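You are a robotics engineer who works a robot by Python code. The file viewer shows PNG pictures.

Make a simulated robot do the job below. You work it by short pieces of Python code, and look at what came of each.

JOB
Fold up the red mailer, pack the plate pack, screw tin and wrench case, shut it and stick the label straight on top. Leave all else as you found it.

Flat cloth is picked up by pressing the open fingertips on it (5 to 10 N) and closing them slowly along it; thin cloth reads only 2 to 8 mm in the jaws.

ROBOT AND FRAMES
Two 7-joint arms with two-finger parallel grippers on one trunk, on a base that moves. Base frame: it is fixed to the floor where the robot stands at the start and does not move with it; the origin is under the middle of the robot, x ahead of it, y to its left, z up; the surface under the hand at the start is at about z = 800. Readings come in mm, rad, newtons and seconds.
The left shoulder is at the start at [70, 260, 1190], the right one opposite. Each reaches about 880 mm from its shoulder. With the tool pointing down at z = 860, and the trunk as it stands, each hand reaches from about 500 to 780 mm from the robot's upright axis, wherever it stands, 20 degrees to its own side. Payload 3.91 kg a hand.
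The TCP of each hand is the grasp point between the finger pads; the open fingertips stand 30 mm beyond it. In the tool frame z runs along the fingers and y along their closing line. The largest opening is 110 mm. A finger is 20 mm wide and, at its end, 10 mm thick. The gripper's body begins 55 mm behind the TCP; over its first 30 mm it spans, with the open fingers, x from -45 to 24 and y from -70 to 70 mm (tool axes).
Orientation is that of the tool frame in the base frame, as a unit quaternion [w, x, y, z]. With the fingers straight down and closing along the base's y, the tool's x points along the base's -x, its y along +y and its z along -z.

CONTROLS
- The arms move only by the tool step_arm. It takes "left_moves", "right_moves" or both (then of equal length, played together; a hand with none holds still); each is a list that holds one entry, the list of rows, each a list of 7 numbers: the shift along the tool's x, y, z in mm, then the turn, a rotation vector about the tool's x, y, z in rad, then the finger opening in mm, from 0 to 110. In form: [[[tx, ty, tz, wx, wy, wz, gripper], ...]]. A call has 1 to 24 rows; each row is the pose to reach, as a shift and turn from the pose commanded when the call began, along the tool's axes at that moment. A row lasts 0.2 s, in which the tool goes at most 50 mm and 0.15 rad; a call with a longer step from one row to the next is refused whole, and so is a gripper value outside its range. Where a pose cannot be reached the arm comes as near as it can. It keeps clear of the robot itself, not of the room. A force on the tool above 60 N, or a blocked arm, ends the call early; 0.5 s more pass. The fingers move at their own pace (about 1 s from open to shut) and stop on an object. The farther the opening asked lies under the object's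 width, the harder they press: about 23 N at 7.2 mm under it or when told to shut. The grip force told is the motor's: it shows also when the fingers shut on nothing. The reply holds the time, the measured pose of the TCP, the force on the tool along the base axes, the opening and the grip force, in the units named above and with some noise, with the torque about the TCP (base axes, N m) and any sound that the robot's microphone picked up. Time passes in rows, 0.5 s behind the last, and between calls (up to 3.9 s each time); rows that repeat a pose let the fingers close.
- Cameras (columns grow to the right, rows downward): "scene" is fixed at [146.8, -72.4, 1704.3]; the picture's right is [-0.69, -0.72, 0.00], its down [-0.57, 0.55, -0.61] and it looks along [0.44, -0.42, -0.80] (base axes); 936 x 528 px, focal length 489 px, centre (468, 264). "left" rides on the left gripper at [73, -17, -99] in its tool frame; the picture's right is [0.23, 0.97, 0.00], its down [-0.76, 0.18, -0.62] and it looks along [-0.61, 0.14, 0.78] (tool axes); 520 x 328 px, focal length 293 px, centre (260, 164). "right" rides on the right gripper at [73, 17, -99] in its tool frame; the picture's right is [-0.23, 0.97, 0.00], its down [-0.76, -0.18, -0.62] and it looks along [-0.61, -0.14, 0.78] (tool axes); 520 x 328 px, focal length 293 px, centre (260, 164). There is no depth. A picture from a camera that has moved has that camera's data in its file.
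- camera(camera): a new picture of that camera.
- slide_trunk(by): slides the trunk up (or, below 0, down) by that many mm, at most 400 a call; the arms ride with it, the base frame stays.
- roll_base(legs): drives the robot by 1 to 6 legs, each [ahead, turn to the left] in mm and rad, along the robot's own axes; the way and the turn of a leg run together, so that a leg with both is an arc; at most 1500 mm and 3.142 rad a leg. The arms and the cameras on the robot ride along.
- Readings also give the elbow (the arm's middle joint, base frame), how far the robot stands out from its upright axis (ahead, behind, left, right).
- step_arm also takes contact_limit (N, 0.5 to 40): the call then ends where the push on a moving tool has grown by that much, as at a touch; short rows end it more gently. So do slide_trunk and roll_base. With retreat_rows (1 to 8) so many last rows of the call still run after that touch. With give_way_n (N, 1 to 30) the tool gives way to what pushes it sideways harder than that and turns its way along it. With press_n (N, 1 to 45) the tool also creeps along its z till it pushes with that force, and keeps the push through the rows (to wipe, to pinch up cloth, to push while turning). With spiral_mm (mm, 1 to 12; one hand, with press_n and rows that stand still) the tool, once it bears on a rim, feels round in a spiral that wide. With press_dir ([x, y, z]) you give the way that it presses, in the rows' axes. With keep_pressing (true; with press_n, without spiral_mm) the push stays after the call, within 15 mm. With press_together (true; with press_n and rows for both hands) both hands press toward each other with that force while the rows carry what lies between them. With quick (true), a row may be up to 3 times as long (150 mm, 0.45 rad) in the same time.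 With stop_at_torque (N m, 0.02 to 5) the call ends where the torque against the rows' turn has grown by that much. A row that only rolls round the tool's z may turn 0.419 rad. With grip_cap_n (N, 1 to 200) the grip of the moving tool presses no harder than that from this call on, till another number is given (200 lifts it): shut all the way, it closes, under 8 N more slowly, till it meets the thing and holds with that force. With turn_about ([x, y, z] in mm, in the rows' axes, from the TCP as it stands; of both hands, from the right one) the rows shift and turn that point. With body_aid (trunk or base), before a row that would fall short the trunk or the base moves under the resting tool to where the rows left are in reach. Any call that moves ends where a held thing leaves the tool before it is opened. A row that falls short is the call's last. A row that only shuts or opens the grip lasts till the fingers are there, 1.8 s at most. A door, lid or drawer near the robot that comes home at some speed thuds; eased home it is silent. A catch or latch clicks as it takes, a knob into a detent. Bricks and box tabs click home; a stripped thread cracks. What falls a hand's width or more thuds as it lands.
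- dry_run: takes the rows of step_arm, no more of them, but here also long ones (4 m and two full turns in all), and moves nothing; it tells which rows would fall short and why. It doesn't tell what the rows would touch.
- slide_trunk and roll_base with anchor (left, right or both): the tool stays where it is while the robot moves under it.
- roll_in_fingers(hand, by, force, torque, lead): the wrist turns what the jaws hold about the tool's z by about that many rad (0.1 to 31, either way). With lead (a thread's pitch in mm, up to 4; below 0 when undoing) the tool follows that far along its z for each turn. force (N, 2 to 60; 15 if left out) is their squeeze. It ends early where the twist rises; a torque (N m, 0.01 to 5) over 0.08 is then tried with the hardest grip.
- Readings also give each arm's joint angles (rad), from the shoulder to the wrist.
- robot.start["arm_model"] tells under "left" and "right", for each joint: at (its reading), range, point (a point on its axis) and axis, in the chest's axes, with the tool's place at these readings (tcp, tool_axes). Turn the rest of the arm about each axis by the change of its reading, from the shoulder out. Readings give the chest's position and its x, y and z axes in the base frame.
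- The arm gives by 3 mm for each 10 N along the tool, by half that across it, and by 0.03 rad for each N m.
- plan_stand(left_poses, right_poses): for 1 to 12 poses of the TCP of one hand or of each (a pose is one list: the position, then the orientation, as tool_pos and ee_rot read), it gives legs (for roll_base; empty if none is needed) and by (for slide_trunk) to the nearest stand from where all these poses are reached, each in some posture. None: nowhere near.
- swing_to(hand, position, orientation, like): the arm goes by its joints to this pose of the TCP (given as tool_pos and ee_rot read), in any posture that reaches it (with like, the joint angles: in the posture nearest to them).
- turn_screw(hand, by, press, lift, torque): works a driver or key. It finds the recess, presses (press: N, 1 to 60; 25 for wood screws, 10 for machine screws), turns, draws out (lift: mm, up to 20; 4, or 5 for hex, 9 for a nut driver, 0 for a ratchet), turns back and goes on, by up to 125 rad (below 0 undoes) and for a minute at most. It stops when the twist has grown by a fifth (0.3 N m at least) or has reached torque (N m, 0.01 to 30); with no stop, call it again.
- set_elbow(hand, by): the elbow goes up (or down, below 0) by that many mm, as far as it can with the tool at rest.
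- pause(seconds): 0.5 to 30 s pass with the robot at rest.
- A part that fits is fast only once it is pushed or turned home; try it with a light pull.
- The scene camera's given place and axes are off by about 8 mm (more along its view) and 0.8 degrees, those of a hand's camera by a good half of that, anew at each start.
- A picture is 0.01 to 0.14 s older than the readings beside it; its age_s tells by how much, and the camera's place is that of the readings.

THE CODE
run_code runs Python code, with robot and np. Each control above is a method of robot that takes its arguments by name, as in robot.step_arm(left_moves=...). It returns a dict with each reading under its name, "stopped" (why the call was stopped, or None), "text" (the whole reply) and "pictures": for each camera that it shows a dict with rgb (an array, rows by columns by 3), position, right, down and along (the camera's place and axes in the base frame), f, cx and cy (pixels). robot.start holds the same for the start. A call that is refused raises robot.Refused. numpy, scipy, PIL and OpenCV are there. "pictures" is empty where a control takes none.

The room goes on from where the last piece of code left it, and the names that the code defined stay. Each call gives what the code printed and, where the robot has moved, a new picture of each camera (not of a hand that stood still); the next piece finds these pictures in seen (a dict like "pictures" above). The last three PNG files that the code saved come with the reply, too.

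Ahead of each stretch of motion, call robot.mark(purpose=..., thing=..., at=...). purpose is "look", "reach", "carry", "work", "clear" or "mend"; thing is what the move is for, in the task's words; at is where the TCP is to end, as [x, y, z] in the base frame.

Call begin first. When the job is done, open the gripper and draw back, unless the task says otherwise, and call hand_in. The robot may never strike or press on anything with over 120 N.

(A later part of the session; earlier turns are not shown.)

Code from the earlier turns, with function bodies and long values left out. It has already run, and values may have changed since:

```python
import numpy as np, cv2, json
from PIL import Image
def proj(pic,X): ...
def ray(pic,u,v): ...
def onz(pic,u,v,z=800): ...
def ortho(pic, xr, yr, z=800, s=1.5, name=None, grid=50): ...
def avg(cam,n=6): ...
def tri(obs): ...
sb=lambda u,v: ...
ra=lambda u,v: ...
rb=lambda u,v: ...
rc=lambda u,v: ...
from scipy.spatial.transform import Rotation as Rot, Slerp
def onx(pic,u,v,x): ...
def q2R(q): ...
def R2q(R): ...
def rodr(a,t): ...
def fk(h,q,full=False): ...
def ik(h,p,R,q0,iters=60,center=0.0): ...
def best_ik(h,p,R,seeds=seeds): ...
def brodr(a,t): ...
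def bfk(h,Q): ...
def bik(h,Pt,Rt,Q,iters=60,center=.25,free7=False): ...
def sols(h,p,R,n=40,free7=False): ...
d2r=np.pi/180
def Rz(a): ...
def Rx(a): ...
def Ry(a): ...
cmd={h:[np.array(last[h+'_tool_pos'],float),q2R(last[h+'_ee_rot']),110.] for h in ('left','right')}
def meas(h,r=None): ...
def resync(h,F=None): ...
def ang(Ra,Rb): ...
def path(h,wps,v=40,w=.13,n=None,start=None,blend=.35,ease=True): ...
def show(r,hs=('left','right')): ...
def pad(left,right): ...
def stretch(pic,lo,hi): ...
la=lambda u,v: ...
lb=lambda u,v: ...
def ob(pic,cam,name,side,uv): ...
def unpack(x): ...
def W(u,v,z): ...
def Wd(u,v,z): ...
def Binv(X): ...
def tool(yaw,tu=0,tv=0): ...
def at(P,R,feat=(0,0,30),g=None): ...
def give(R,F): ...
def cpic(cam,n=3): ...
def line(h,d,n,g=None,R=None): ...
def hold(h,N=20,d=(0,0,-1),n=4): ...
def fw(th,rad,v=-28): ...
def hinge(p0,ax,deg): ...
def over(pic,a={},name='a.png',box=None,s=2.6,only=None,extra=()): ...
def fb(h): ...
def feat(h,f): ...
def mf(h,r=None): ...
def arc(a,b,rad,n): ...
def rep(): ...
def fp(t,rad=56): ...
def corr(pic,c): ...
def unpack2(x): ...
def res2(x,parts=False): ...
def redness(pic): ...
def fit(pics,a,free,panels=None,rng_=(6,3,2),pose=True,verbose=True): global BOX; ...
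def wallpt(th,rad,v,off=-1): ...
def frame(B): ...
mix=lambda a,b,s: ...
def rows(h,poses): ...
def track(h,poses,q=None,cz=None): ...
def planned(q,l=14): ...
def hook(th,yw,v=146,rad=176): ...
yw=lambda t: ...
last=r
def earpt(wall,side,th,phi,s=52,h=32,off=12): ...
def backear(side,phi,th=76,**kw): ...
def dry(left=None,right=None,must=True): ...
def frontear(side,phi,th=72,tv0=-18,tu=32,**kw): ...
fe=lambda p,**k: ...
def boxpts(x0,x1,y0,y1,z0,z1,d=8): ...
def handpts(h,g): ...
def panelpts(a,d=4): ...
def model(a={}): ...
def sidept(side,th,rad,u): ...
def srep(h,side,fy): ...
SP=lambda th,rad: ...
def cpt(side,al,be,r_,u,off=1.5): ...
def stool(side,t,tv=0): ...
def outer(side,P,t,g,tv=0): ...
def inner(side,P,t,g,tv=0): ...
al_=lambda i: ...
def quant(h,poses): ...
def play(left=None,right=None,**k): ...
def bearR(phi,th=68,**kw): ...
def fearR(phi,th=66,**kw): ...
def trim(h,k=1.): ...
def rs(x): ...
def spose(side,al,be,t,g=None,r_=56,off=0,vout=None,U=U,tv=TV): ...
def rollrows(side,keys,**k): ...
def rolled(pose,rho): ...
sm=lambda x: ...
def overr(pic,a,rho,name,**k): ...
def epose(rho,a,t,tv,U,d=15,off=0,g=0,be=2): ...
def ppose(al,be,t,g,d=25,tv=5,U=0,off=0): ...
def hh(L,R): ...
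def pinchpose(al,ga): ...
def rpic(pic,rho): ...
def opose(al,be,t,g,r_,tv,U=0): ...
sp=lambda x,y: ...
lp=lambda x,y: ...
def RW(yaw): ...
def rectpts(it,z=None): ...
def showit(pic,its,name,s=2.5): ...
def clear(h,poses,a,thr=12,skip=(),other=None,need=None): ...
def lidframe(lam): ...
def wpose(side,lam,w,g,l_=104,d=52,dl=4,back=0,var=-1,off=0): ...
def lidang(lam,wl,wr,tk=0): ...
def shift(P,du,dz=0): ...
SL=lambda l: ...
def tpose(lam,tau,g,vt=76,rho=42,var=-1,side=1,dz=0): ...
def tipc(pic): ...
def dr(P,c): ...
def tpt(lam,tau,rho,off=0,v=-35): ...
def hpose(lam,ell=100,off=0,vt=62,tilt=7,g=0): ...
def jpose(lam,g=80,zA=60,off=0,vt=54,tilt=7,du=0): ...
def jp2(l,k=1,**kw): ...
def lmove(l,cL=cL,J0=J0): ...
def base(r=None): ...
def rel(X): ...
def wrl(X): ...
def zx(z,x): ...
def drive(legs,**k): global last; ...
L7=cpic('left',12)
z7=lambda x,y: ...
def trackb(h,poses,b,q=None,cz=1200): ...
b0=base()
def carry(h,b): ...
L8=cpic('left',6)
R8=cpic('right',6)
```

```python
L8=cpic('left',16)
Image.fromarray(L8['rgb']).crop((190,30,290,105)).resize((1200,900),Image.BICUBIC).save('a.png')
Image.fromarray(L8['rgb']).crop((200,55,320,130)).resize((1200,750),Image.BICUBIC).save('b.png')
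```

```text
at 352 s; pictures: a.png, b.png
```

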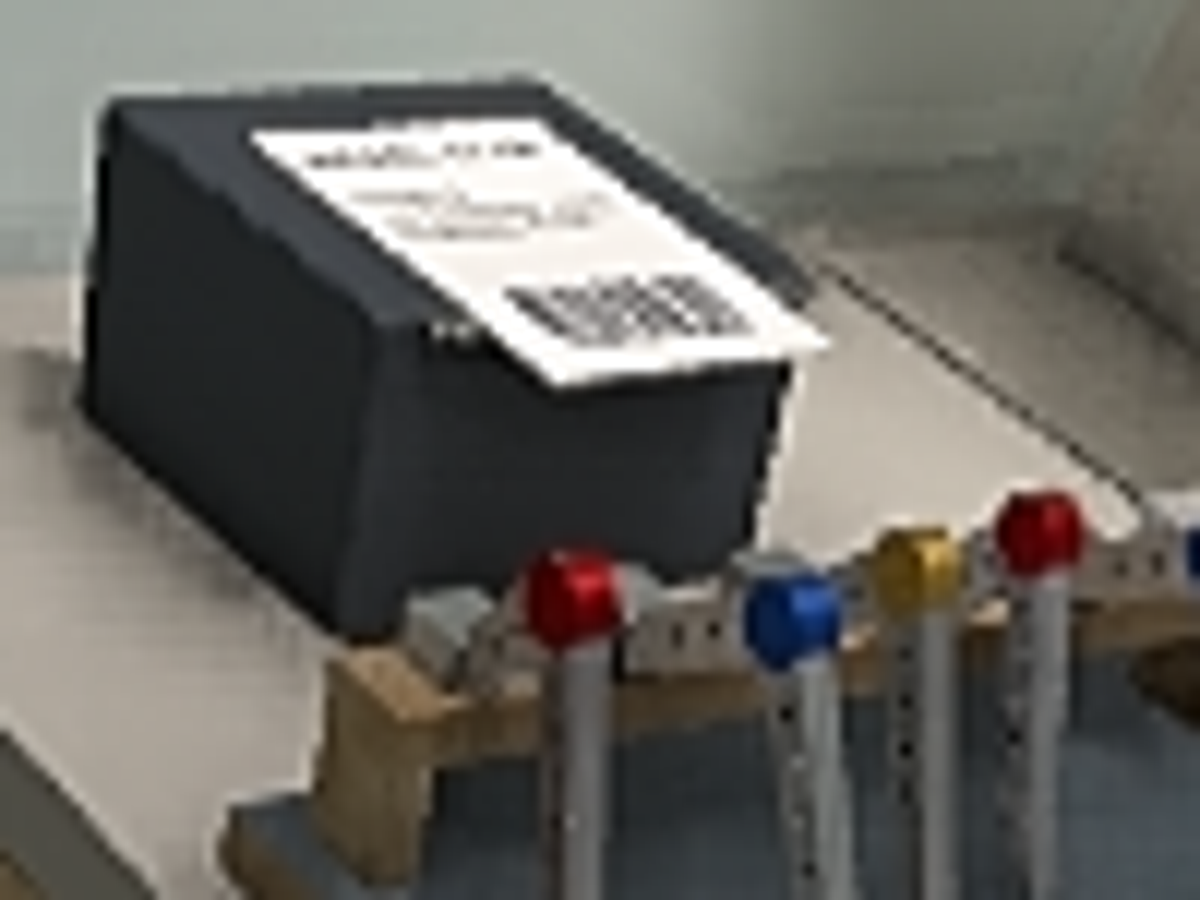

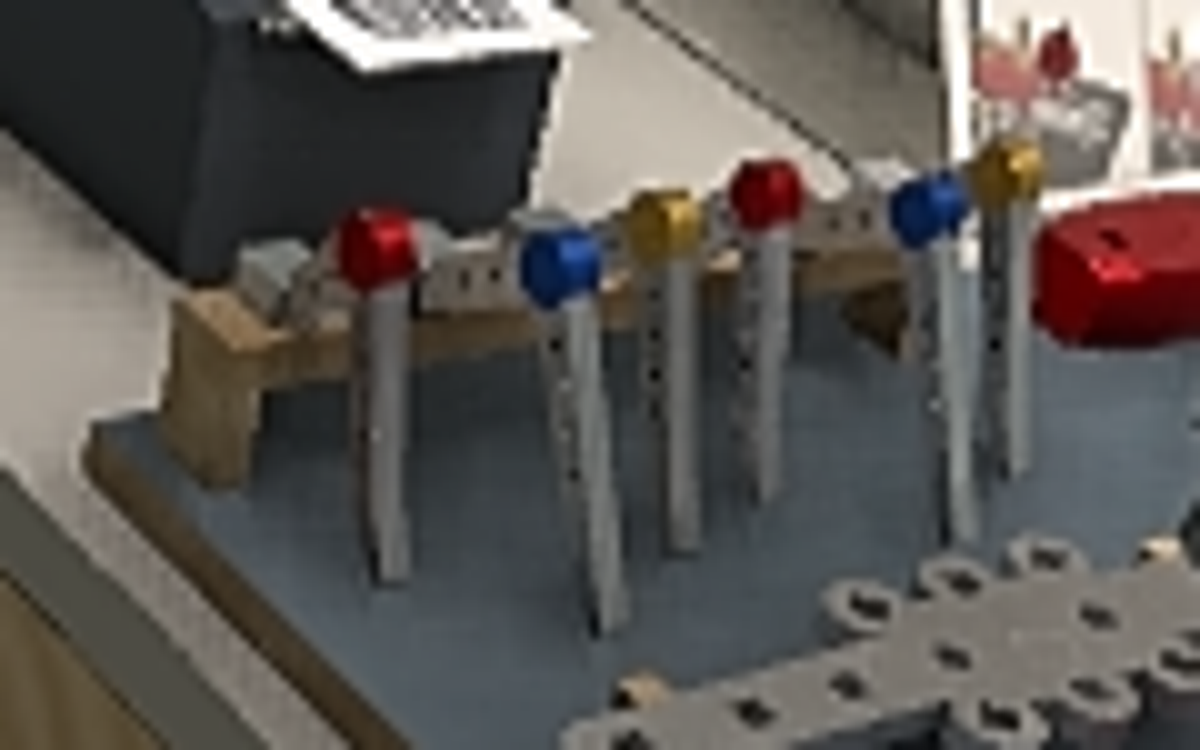

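```python
z8=lambda x,y:(190+x/12,30+y/12); z8b=lambda x,y:(200+x/10,55+y/10)
PAIRS=dict(fl=((478,310),(553,388)),fr=((755,390),(835,345)),br=((772,255),(535,118)),bl=((517,180),(245,130)),
 blk_bl=((448,150),(105,98)),blk_br=((835,252),(540,82)),blk_fl=((410,255),(380,325)),bar_l=((440,268),(425,330)),
 k1=((205,305),(572,597)),k2=((347,365),(793,620)),k3=((503,398),(920,568)),k4=((657,430),(1040,532)))
LB_={}
for k,(a_,b_) in PAIRS.items():
    X,e=tri([(L7,z7(*a_)),(L8,z8(*b_))]); LB_[k]=X; print(k,X.round(1),e)
for k,a_,b_ in (('k5',(797,492),(928,208)),('k6',(950,520),(1008,173)),('rackL',(125,400),(232,350))):
    X,e=tri([(L7,z7(*a_)),(L8,z8b(*b_))]); LB_[k]=X; print(k,X.round(1),e)
print('blk foot fl',onz(L8,*z8(340,637),800).round(),'bl',onz(L8,*z8(80,410),800).round())
print('table far-left',onz(L8,395/2.5,143/2.5,800).round(),'poster left foot',onz(L8,738/2.5,205/2.5,800).round(), 'tray',onz(L8,*z8b(95,420),815).round())
for z in (LB_['fl'][2],):
    for k,(a_,b_) in list(PAIRS.items())[:8]: print(k,onz(L8,*z8(*b_),z).round(1))
```

```text
fl [759.3 540.5 869.3] [array([ 0.3, -0.6]), array([-0.2,  0.8])]
fr [761.7 462.8 868.7] [array([ 0.5, -0.9]), array([-0.3,  1.2])]
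br [874.4 462.  871.1] [array([ 0.3, -0.5]), array([-0.1,  0.7])]
bl [876.1 539.6 871.8] [array([ 0.3, -0.5]), array([-0.1,  0.8])]
blk_bl [897.6 561.6 869.8] [array([ 0.4, -0.8]), array([-0.2,  1.1])]
blk_br [898.  442.9 869.5] [array([ 0.2, -0.3]), array([-0.1,  0.4])]
blk_fl [789.9 562.2 869.7] [array([ 0.3, -0.7]), array([-0.2,  1. ])]
bar_l [786.5 553.4 869.4] [array([ 0.3, -0.7]), array([-0.2,  1. ])]
k1 [669.6 604.  880.5] [array([ 0.3, -0.5]), array([-0.2,  0.7])]
k2 [651.8 566.7 880.7] [array([ 0.2, -0.3]), array([-0.1,  0.4])]
k3 [660.4 528.2 880.6] [array([ 0.3, -0.5]), array([-0.2,  0.7])]
k4 [667.6 489.6 879.9] [array([ 0.2, -0.3]), array([-0.1,  0.4])]
k5 [648.6 453.3 880.9] [array([ 0.2, -0.4]), array([-0.1,  0.5])]
k6 [658.4 414.2 880.4] [array([ 0.2, -0.3]), array([-0.1,  0.4])]
rackL [689.9 621.8 846.7] [array([ 0.3, -0.6]), array([-0.2,  0.9])]
blk foot fl [793. 558. 800.] bl [899. 560. 800.]
table far-left [958. 644. 800.] poster left foot [734. 323. 800.] tray [721. 633. 815.]
fl [762.8 537.4 869.3]
fr [766.7 457.9 869.3]
br [882.7 455.1 869.3]
bl [885.6 532.8 869.3]
blk_bl [905.  556.6 869.3]
blk_br [901.2 440.3 869.3]
blk_fl [795.1 558.1 869.3]
bar_l [791.2 549.6 869.3]
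at 352 s; pictures: none, as the robot has not moved
```

```python
RG=RW(180)
P1=path('right',[(np.array([700,520,1020.]),None,96),(np.array([768,501,965.]),RG,96)],v=45)
# turn the hand evenly over the whole way
sl=Slerp([0,1],Rot.from_matrix([cmd['right'][1],RG])); d_=np.cumsum([0]+[np.linalg.norm(b[0]-a[0]) for a,b in zip([cmd['right']]+P1,P1)])[1:]
for x,s in zip(P1,d_/d_[-1]): x[1]=sl(min(1,s)).as_matrix()
tr=track('right',P1); print(len(P1),[round(float(x[1]),2) for x in tr],[x[2][3].round().tolist() for x in tr[::3]],tr[-1][2][3].round())
dry(None,P1+line('right',[0,0,0],0)+[[P1[-1][0]-[0,0,70],RG,96]])
robot.mark(purpose='reach',thing='label',at=[770.,501.,895.])
r=play(None,P1)
R9=cpic('right',8); L9=cpic('left',8)
Image.fromarray(R9['rgb']).resize((1300,820),Image.LANCZOS).save('a.png')
Image.fromarray(L9['rgb']).crop((170,0,310,105)).resize((1120,840),Image.BICUBIC).save('b.png')
```

```text
17 [0.32, 0.34, 0.38, 0.4, 0.36, 0.31, 0.27, 0.23, 0.21, 0.2, 0.2, 0.2, 0.2, 0.2, 0.2, 0.2, 0.19] [[526.0, 434.0, 1370.0], [557.0, 352.0, 1348.0], [567.0, 300.0, 1328.0], [572.0, 303.0, 1314.0], [577.0, 323.0, 1296.0], [580.0, 348.0, 1276.0]] [ 580.  352. 1273.]
DRY every row is in reach
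t 355.4 stopped: None
  left [ 296.7  916.9 1090. ] err [-0.4 -1.1  0. ] 0.005 F [-0.3, 0.0, -1.5] T [-0.03, -0.01, -0.01] gap 79.9 0.0 q [ 1.67  0.59 -2.16  1.55  0.53  0.63 -1.49]
  right [768.4 500.1 967.4] err [ 0.4 -0.9  2.4] 0.01 F [0.5, 1.0, 0.6] T [0.01, -0.02, 0.02] gap 95.7 0.1 q [ 1.95  0.8  -2.4   1.04 -1.22  0.5  -0.48]
   right joints allow a turn about the tool's z of : [3.491, -2.618]
at 355 s; pictures: scene, right, a.png, b.png
```

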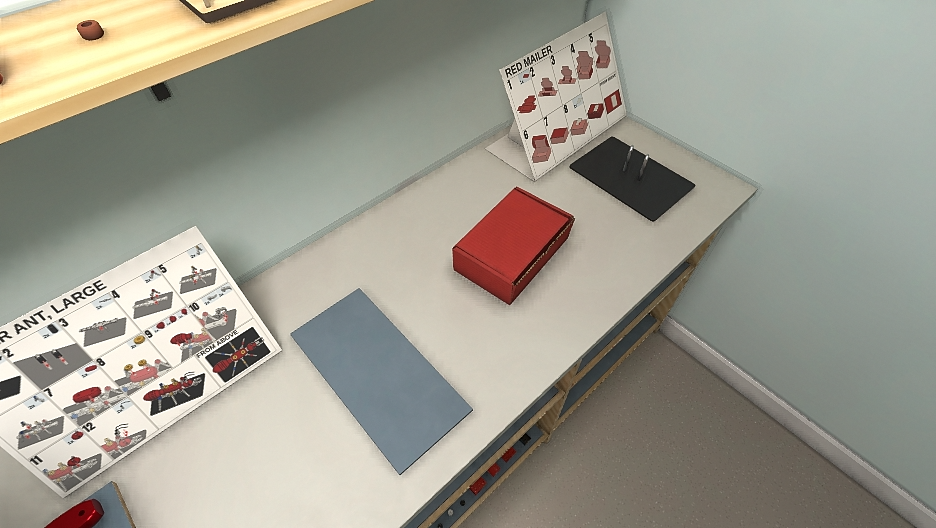

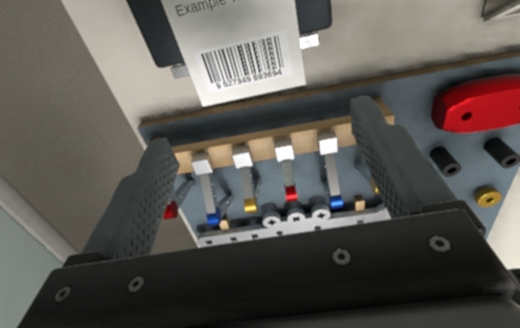

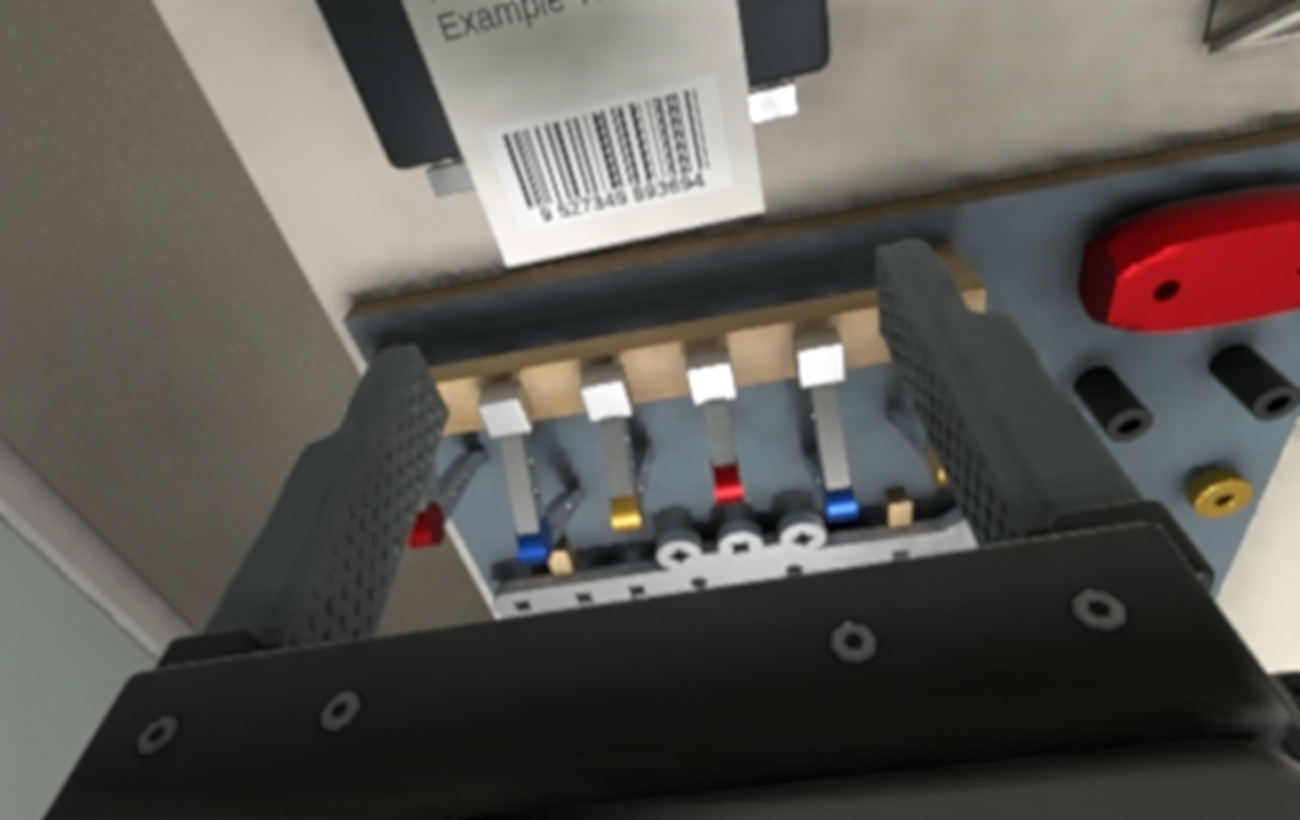

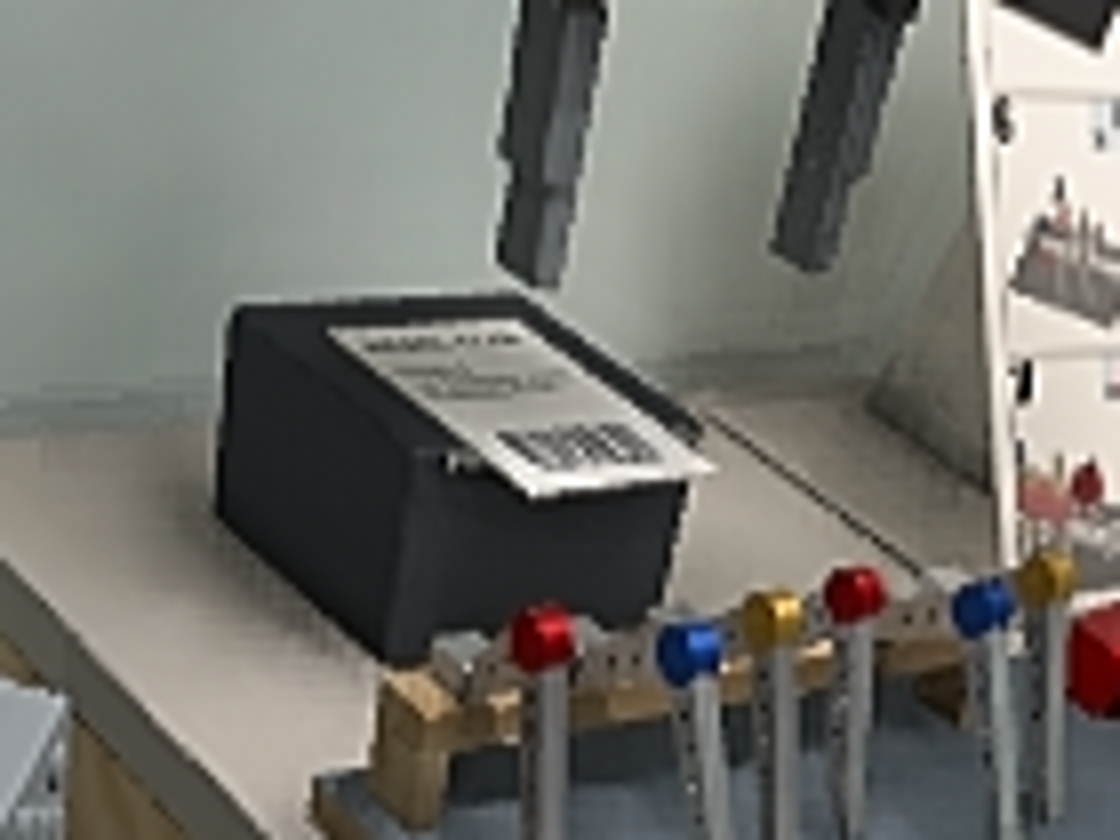

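```python
zr=lambda x,y:(x/2.5,y/2.5)
PR9=dict(fl=(506,267),fr=(765,210),barL_f=(437,197),barR_f=(798,113),barL_b=(426,168),barR_b=(795,84),left_top=(402,0),right_top=(737,0),blk_fl=(395,170),blk_fr=(830,66))
for k,q in PR9.items(): print(k,onz(R9,*zr(*q),870.3).round(1))
for k in ('fl','fr'):
    print(k,tri([(R9,zr(*PR9[k])),(L7,z7(*PAIRS[k][0])),(L8,z8(*PAIRS[k][1]))]))
    print(k,tri([(R9,zr(*PR9[k])),(L8,z8(*PAIRS[k][1]))]))
print(tri([(R9,zr(625,512)),(L8,z8(920,568))]),tri([(R9,zr(728,483)),(L8,z8(1040,532))]))
print('hip', onz(R9,*zr(712,380),862).round(), onz(R9,*zr(712,345),850).round())
p,R=meas('right'); tips=[p+R@np.array([x,y,30.]) for x in(-10,10) for y in (-47.85,47.85)]
im=np.array(Image.fromarray(L9['rgb']).crop((170,0,310,105)).resize((1120,840),Image.BICUBIC))
for q in proj(L9,np.array(tips)): cv2.circle(im,(int((q[0]-170)*8),int(q[1]*8)),4,(0,255,255),1)
Image.fromarray(im).save('b.png')
im=np.array(Image.fromarray(R9['rgb']).resize((1300,820),Image.BICUBIC))
for q in proj(R9,np.array(tips)): cv2.circle(im,(int(q[0]*2.5),int(q[1]*2.5)),4,(0,255,255),1)
Image.fromarray(im).save('a.png')
```

```text
fl [759.6 545.  870.3]
fr [760.1 467.2 870.3]
barL_f [784.4 556.5 870.3]
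barR_f [784.8 455.5 870.3]
barL_b [792.8 556.2 870.3]
barR_b [792.1 455.5 870.3]
left_top [831.9 545.3 870.3]
right_top [814.2 467.2 870.3]
blk_fl [794.2 564.7 870.3]
blk_fr [794.4 446.5 870.3]
fl (array([758.8247321 , 542.30612967, 869.9704375 ]), [array([ 3.8, -0.1]), array([-0.2, -0.9]), array([-0.6,  0.7])])
fl (array([759.12514826, 543.02320505, 872.02510083]), [array([2.4, 1.1]), array([-0.8, -0.1])])
fr (array([759.61708826, 464.96738404, 869.5600496 ]), [array([ 3.1, -0.4]), array([-0.1, -1.1]), array([-0.3,  1.4])])
fr (array([760.27354871, 466.24808515, 872.95452082]), [array([1.8, 1.1]), array([-0.6,  0.1])])
(array([660.15652987, 531.09183033, 882.46114659]), [array([1.8, 1.1]), array([-0.8,  0.1])]) (array([666.18070955, 492.72344598, 881.71816697]), [array([1. , 0.7]), array([-0.4,  0.1])])
hip [698. 492. 862.] [705. 490. 850.]
at 355 s; pictures: b.png, a.png
```

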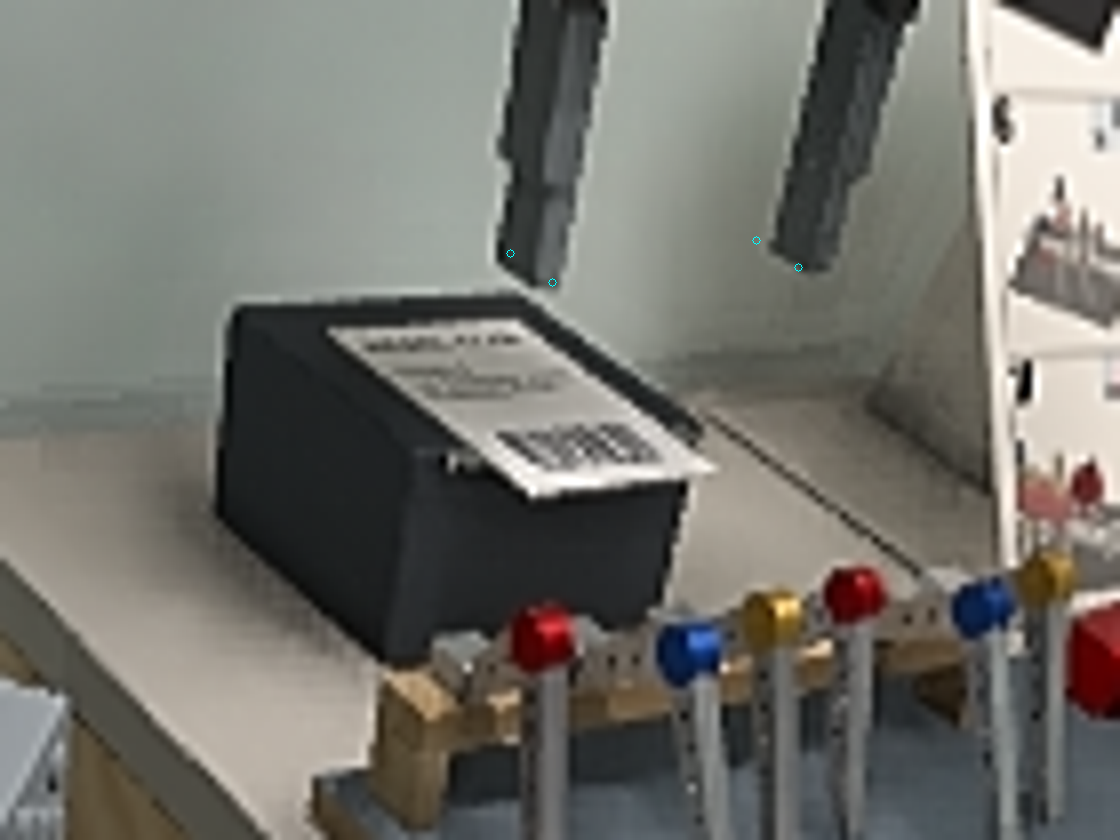

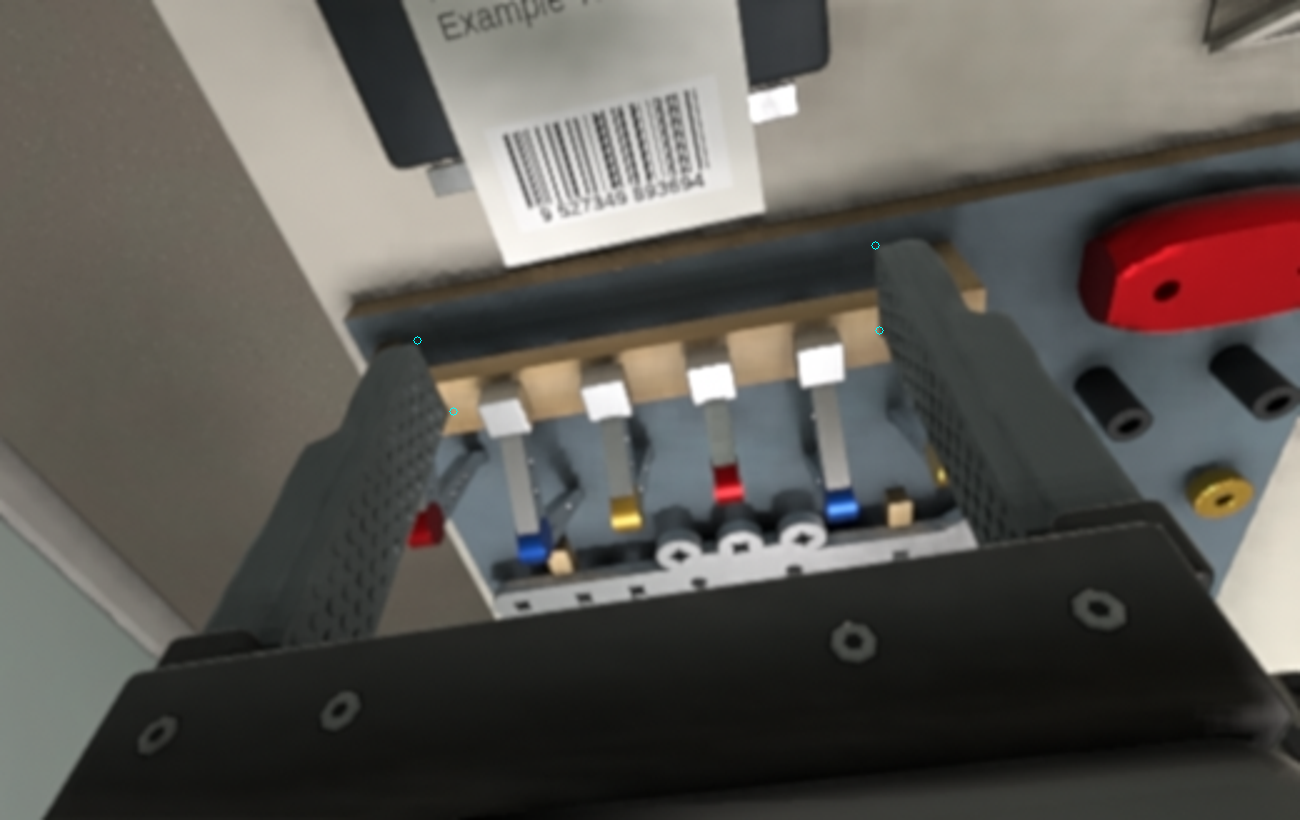

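```python
P2=path('right',[(np.array([769,506.5,893.5]),RG,92)],v=22)
robot.mark(purpose='reach',thing='label',at=[769.,506.5,893.5])
r=play(None,P2)
R10=cpic('right',6); L10=cpic('left',8)
p,R=meas('right'); g=last['right_finger_gap']/2
im=np.array(Image.fromarray(R10['rgb']).resize((1300,820),Image.BICUBIC))
for z,c in ((870.5,(0,255,255)),):
    for q in proj(R10,np.array([[759.8,545,z],[759.8,467.2,z],[784.5,556.5,z],[784.5,455.5,z]])): cv2.circle(im,(int(q[0]*2.5),int(q[1]*2.5)),4,c,1)
Image.fromarray(im).save('a.png')
Image.fromarray(L10['rgb']).crop((170,0,310,105)).resize((1120,840),Image.BICUBIC).save('b.png')
```

```text
t 357.1 stopped: None
  left [ 296.6  915.6 1089.2] err [-0.5 -2.4 -0.8] 0.006 F [0.8, 0.2, 0.2] T [0.01, -0.01, 0.03] gap 79.9 0.0 q [ 1.67  0.59 -2.16  1.55  0.53  0.63 -1.49]
  right [770.4 503.9 895.1] err [ 1.4 -2.6  1.6] 0.01 F [-0.4, 0.2, 0.2] T [-0.02, 0.0, 0.01] gap 92.1 0.1 q [ 1.74  0.8  -2.25  0.96 -1.17  0.41 -0.5 ]
   right joints allow a turn about the tool's z of : [3.665, -2.618]
at 357 s; pictures: scene, right, a.png, b.png
```

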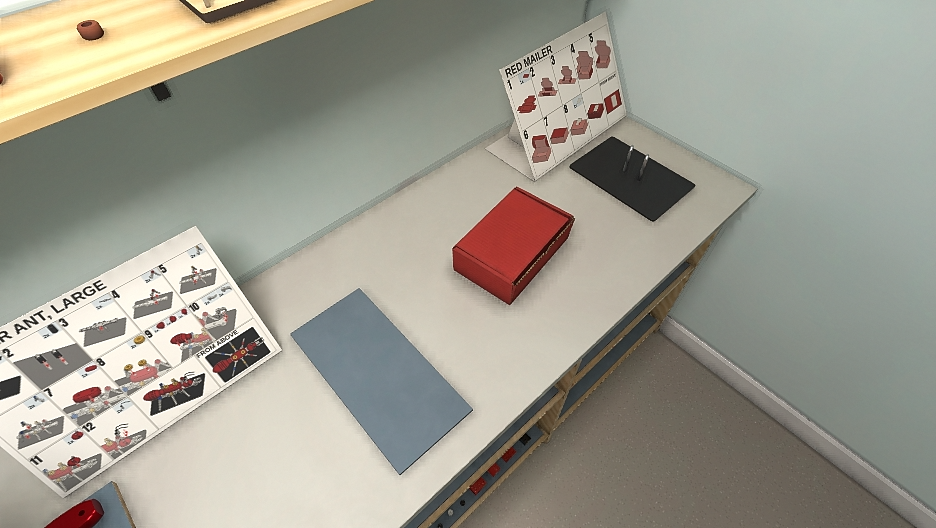

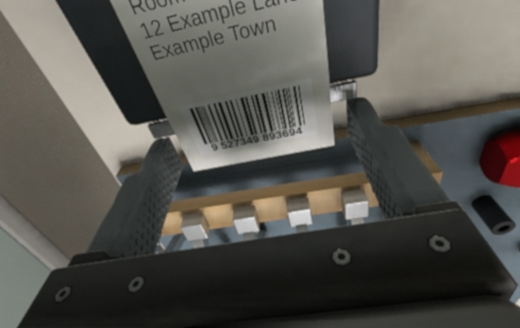

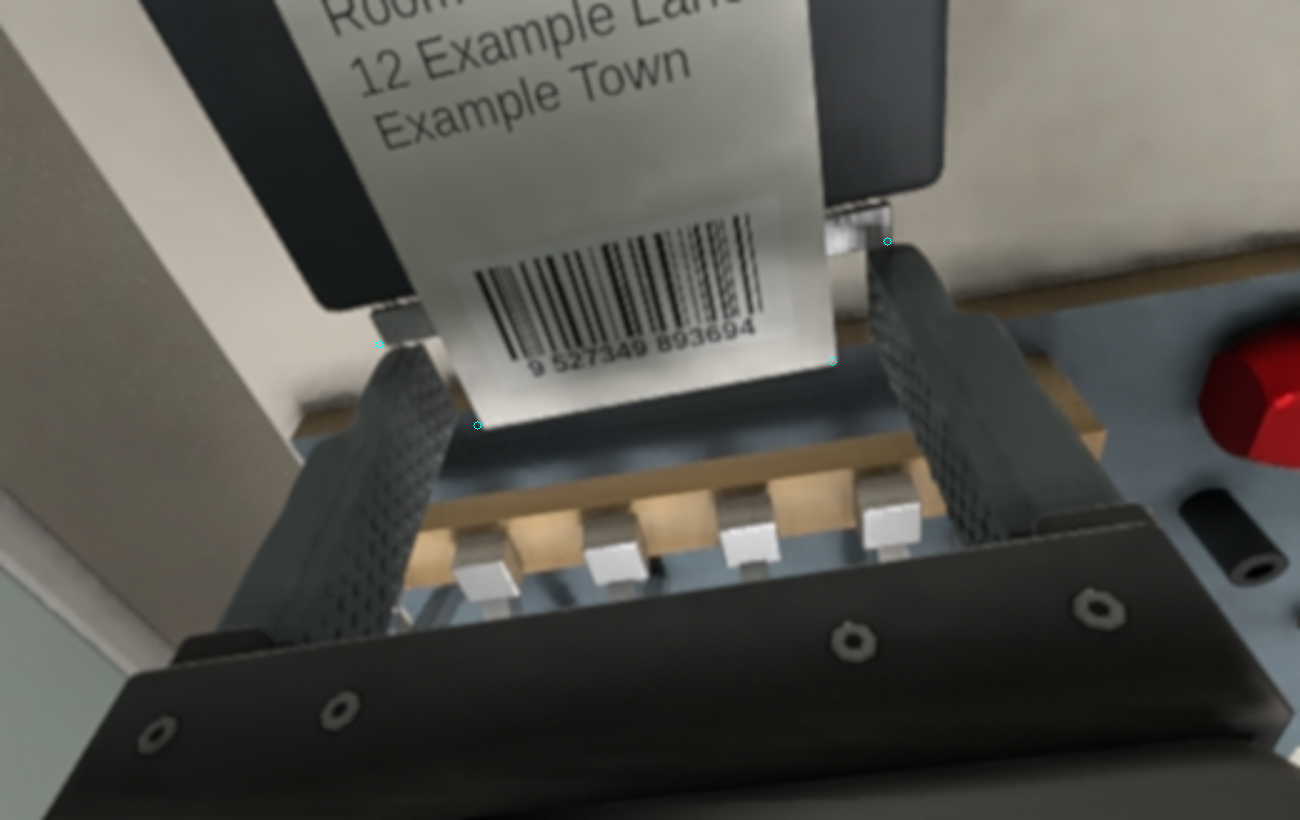

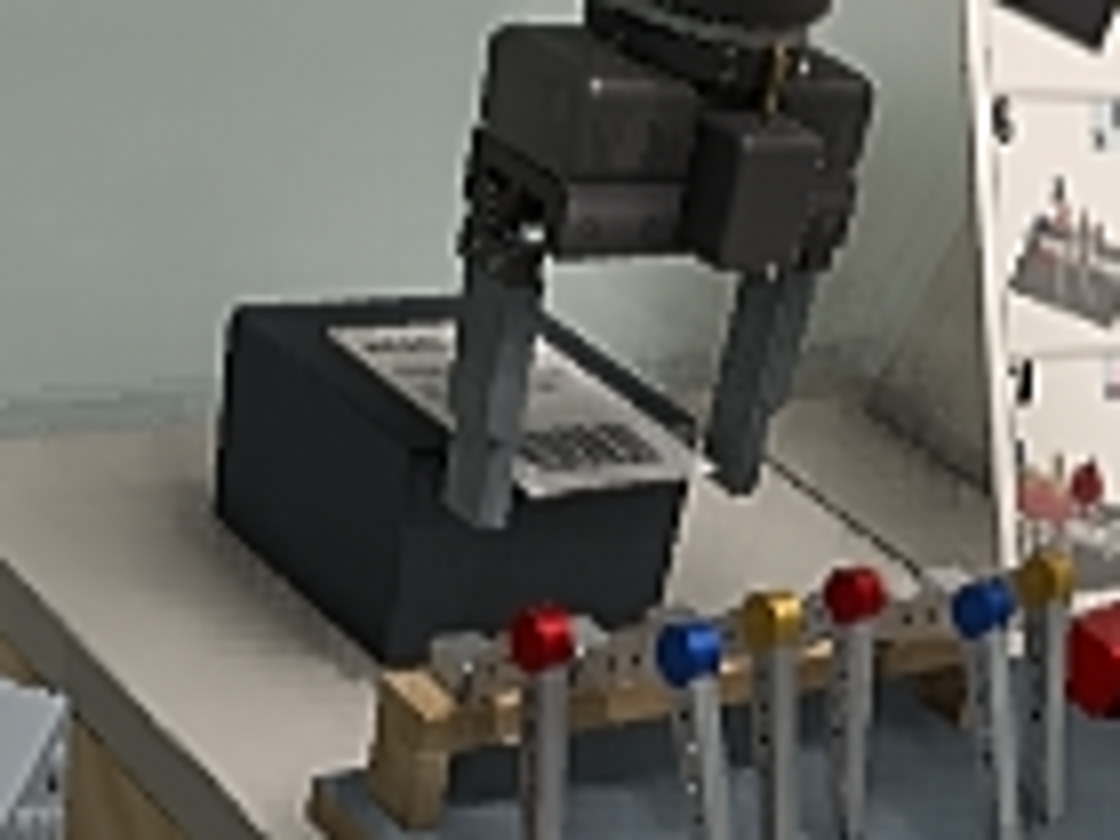

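```python
p=cmd['right'][0]+[0,1.5,-1]
P3=[[p,RG,g] for g in (86,81,77.5,74,70,70)]
robot.mark(purpose='reach',thing='label',at=list(map(float,p)))
r=play(None,P3,grip_cap_n=8)
R11=cpic('right',6); L11=cpic('left',8)
Image.fromarray(R11['rgb']).resize((1300,820),Image.BICUBIC).save('a.png')
Image.fromarray(L11['rgb']).crop((170,0,310,105)).resize((1120,840),Image.BICUBIC).save('b.png')
```

```text
t 359.1 stopped: None
  left [ 297.2  914.8 1090. ] err [ 0.1 -3.2  0. ] 0.006 F [-0.4, -0.3, 0.1] T [-0.02, -0.01, -0.02] gap 79.9 0.0 q [ 1.67  0.59 -2.16  1.55  0.53  0.63 -1.49]
  right [770.7 504.5 894.1] err [ 1.7 -3.5  1.6] 0.013 F [-0.3, -2.3, 0.2] T [-0.05, -0.01, 0.04] gap 75.8 7.0 q [ 1.74  0.8  -2.26  0.95 -1.17  0.41 -0.5 ]
   left_mean force : [0.17, 0.01, -0.25]
   right_mean force : [-0.45, -1.83, 0.28]
   right joints allow a turn about the tool's z of : [3.665, -2.618]
at 359 s; pictures: scene, right, a.png, b.png
```

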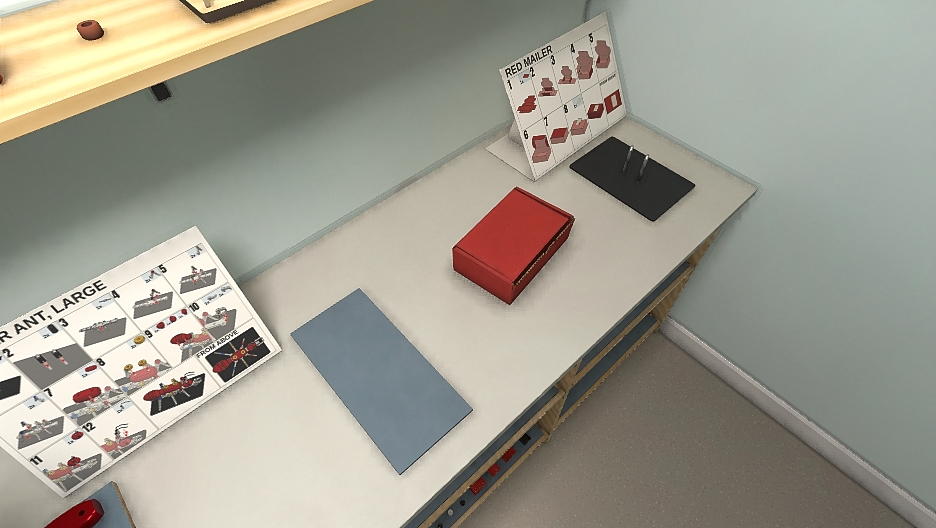

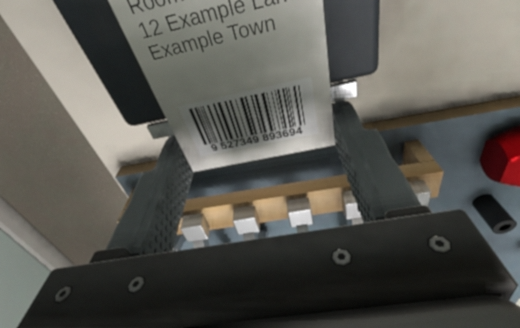

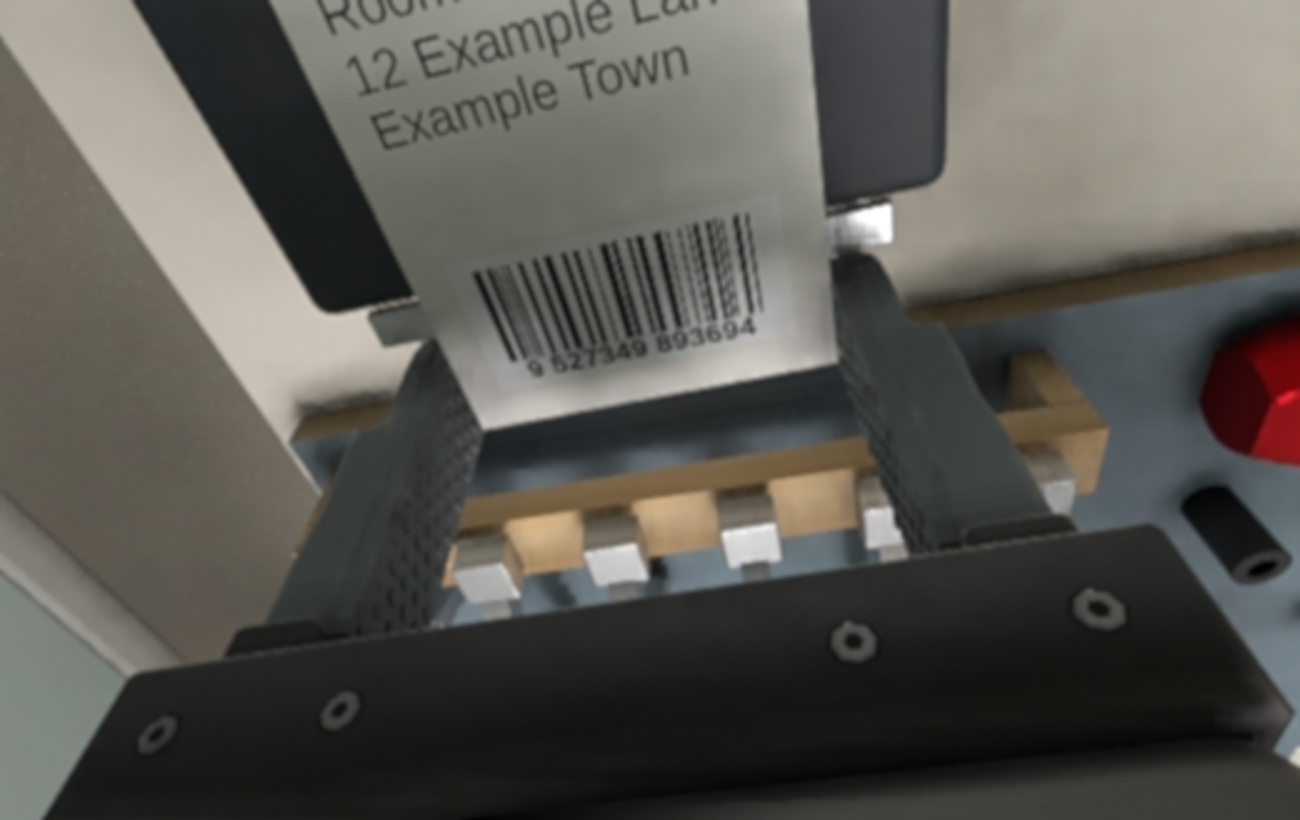

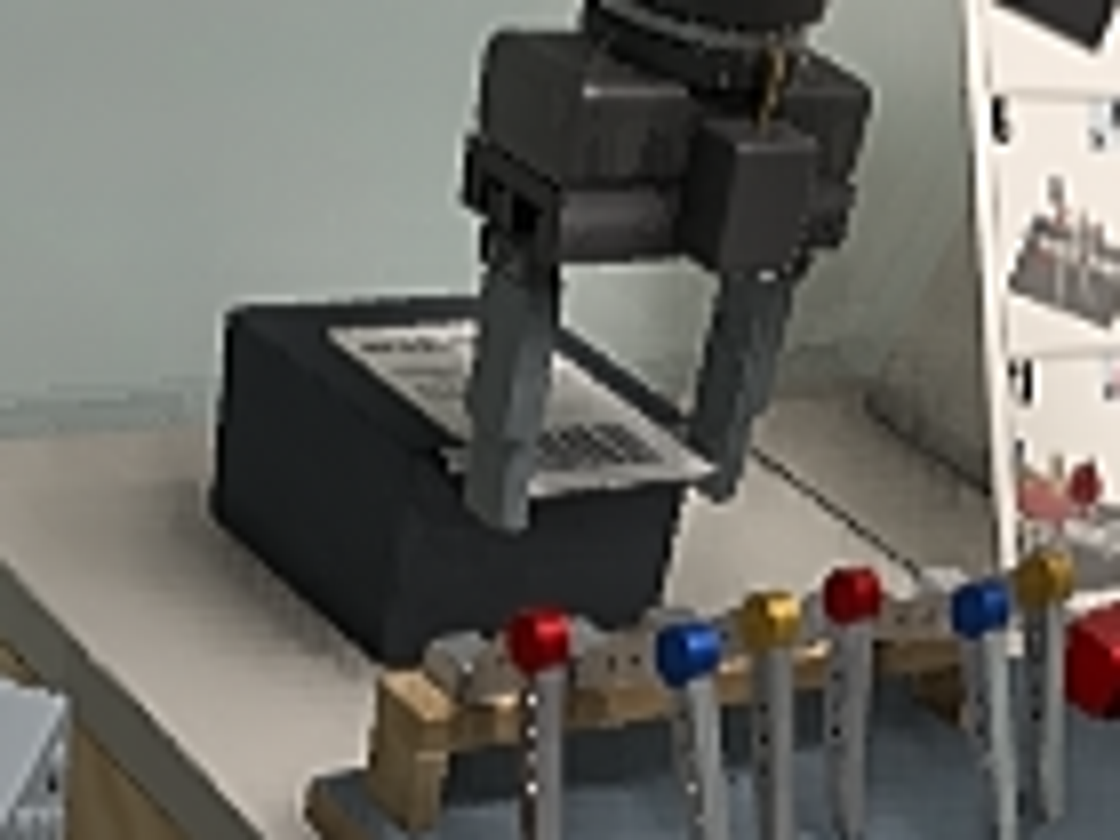

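```python
P4=[[cmd['right'][0]+np.array([-14*s,-1.,9*s]),RG,68] for s in (.1,.25,.45,.7,1)]
for x in P4: x[2]=70
robot.mark(purpose='work',thing='label: peel it off the dispenser',at=list(map(float,P4[-1][0])))
r=play(None,P4,grip_cap_n=13,contact_limit=10)
R12=cpic('right',6); L12=cpic('left',8)
Image.fromarray(R12['rgb']).resize((1300,820),Image.BICUBIC).save('a.png')
Image.fromarray(L12['rgb']).crop((170,0,310,105)).resize((1120,840),Image.BICUBIC).save('b.png')
```

```text
t 360.3 stopped: stopped in row 4 (right hand): the held thing left the tool; the commanded pose is now the measured one
  left [ 296.2  916.2 1089.4] err [-0.9 -1.8 -0.6] 0.006 F [0.3, 0.3, 0.3] T [-0.01, 0.01, 0.0] gap 79.9 0.1 q [ 1.67  0.59 -2.16  1.55  0.53  0.63 -1.49]
  right [764.3 507.1 895.4] err [ 0.  -0.   0.1] 0.0 F [0.3, -0.3, 0.3] T [0.02, 0.02, 0.0] gap 69.4 0.0 q [ 1.75  0.81 -2.24  0.99 -1.18  0.39 -0.48]
   right joints allow a turn about the tool's z of : [3.665, -2.618]
   stopped in row 4 (right hand) : the held thing left the tool; the commanded pose is now the measured one
at 360 s; pictures: scene, right, a.png, b.png
```

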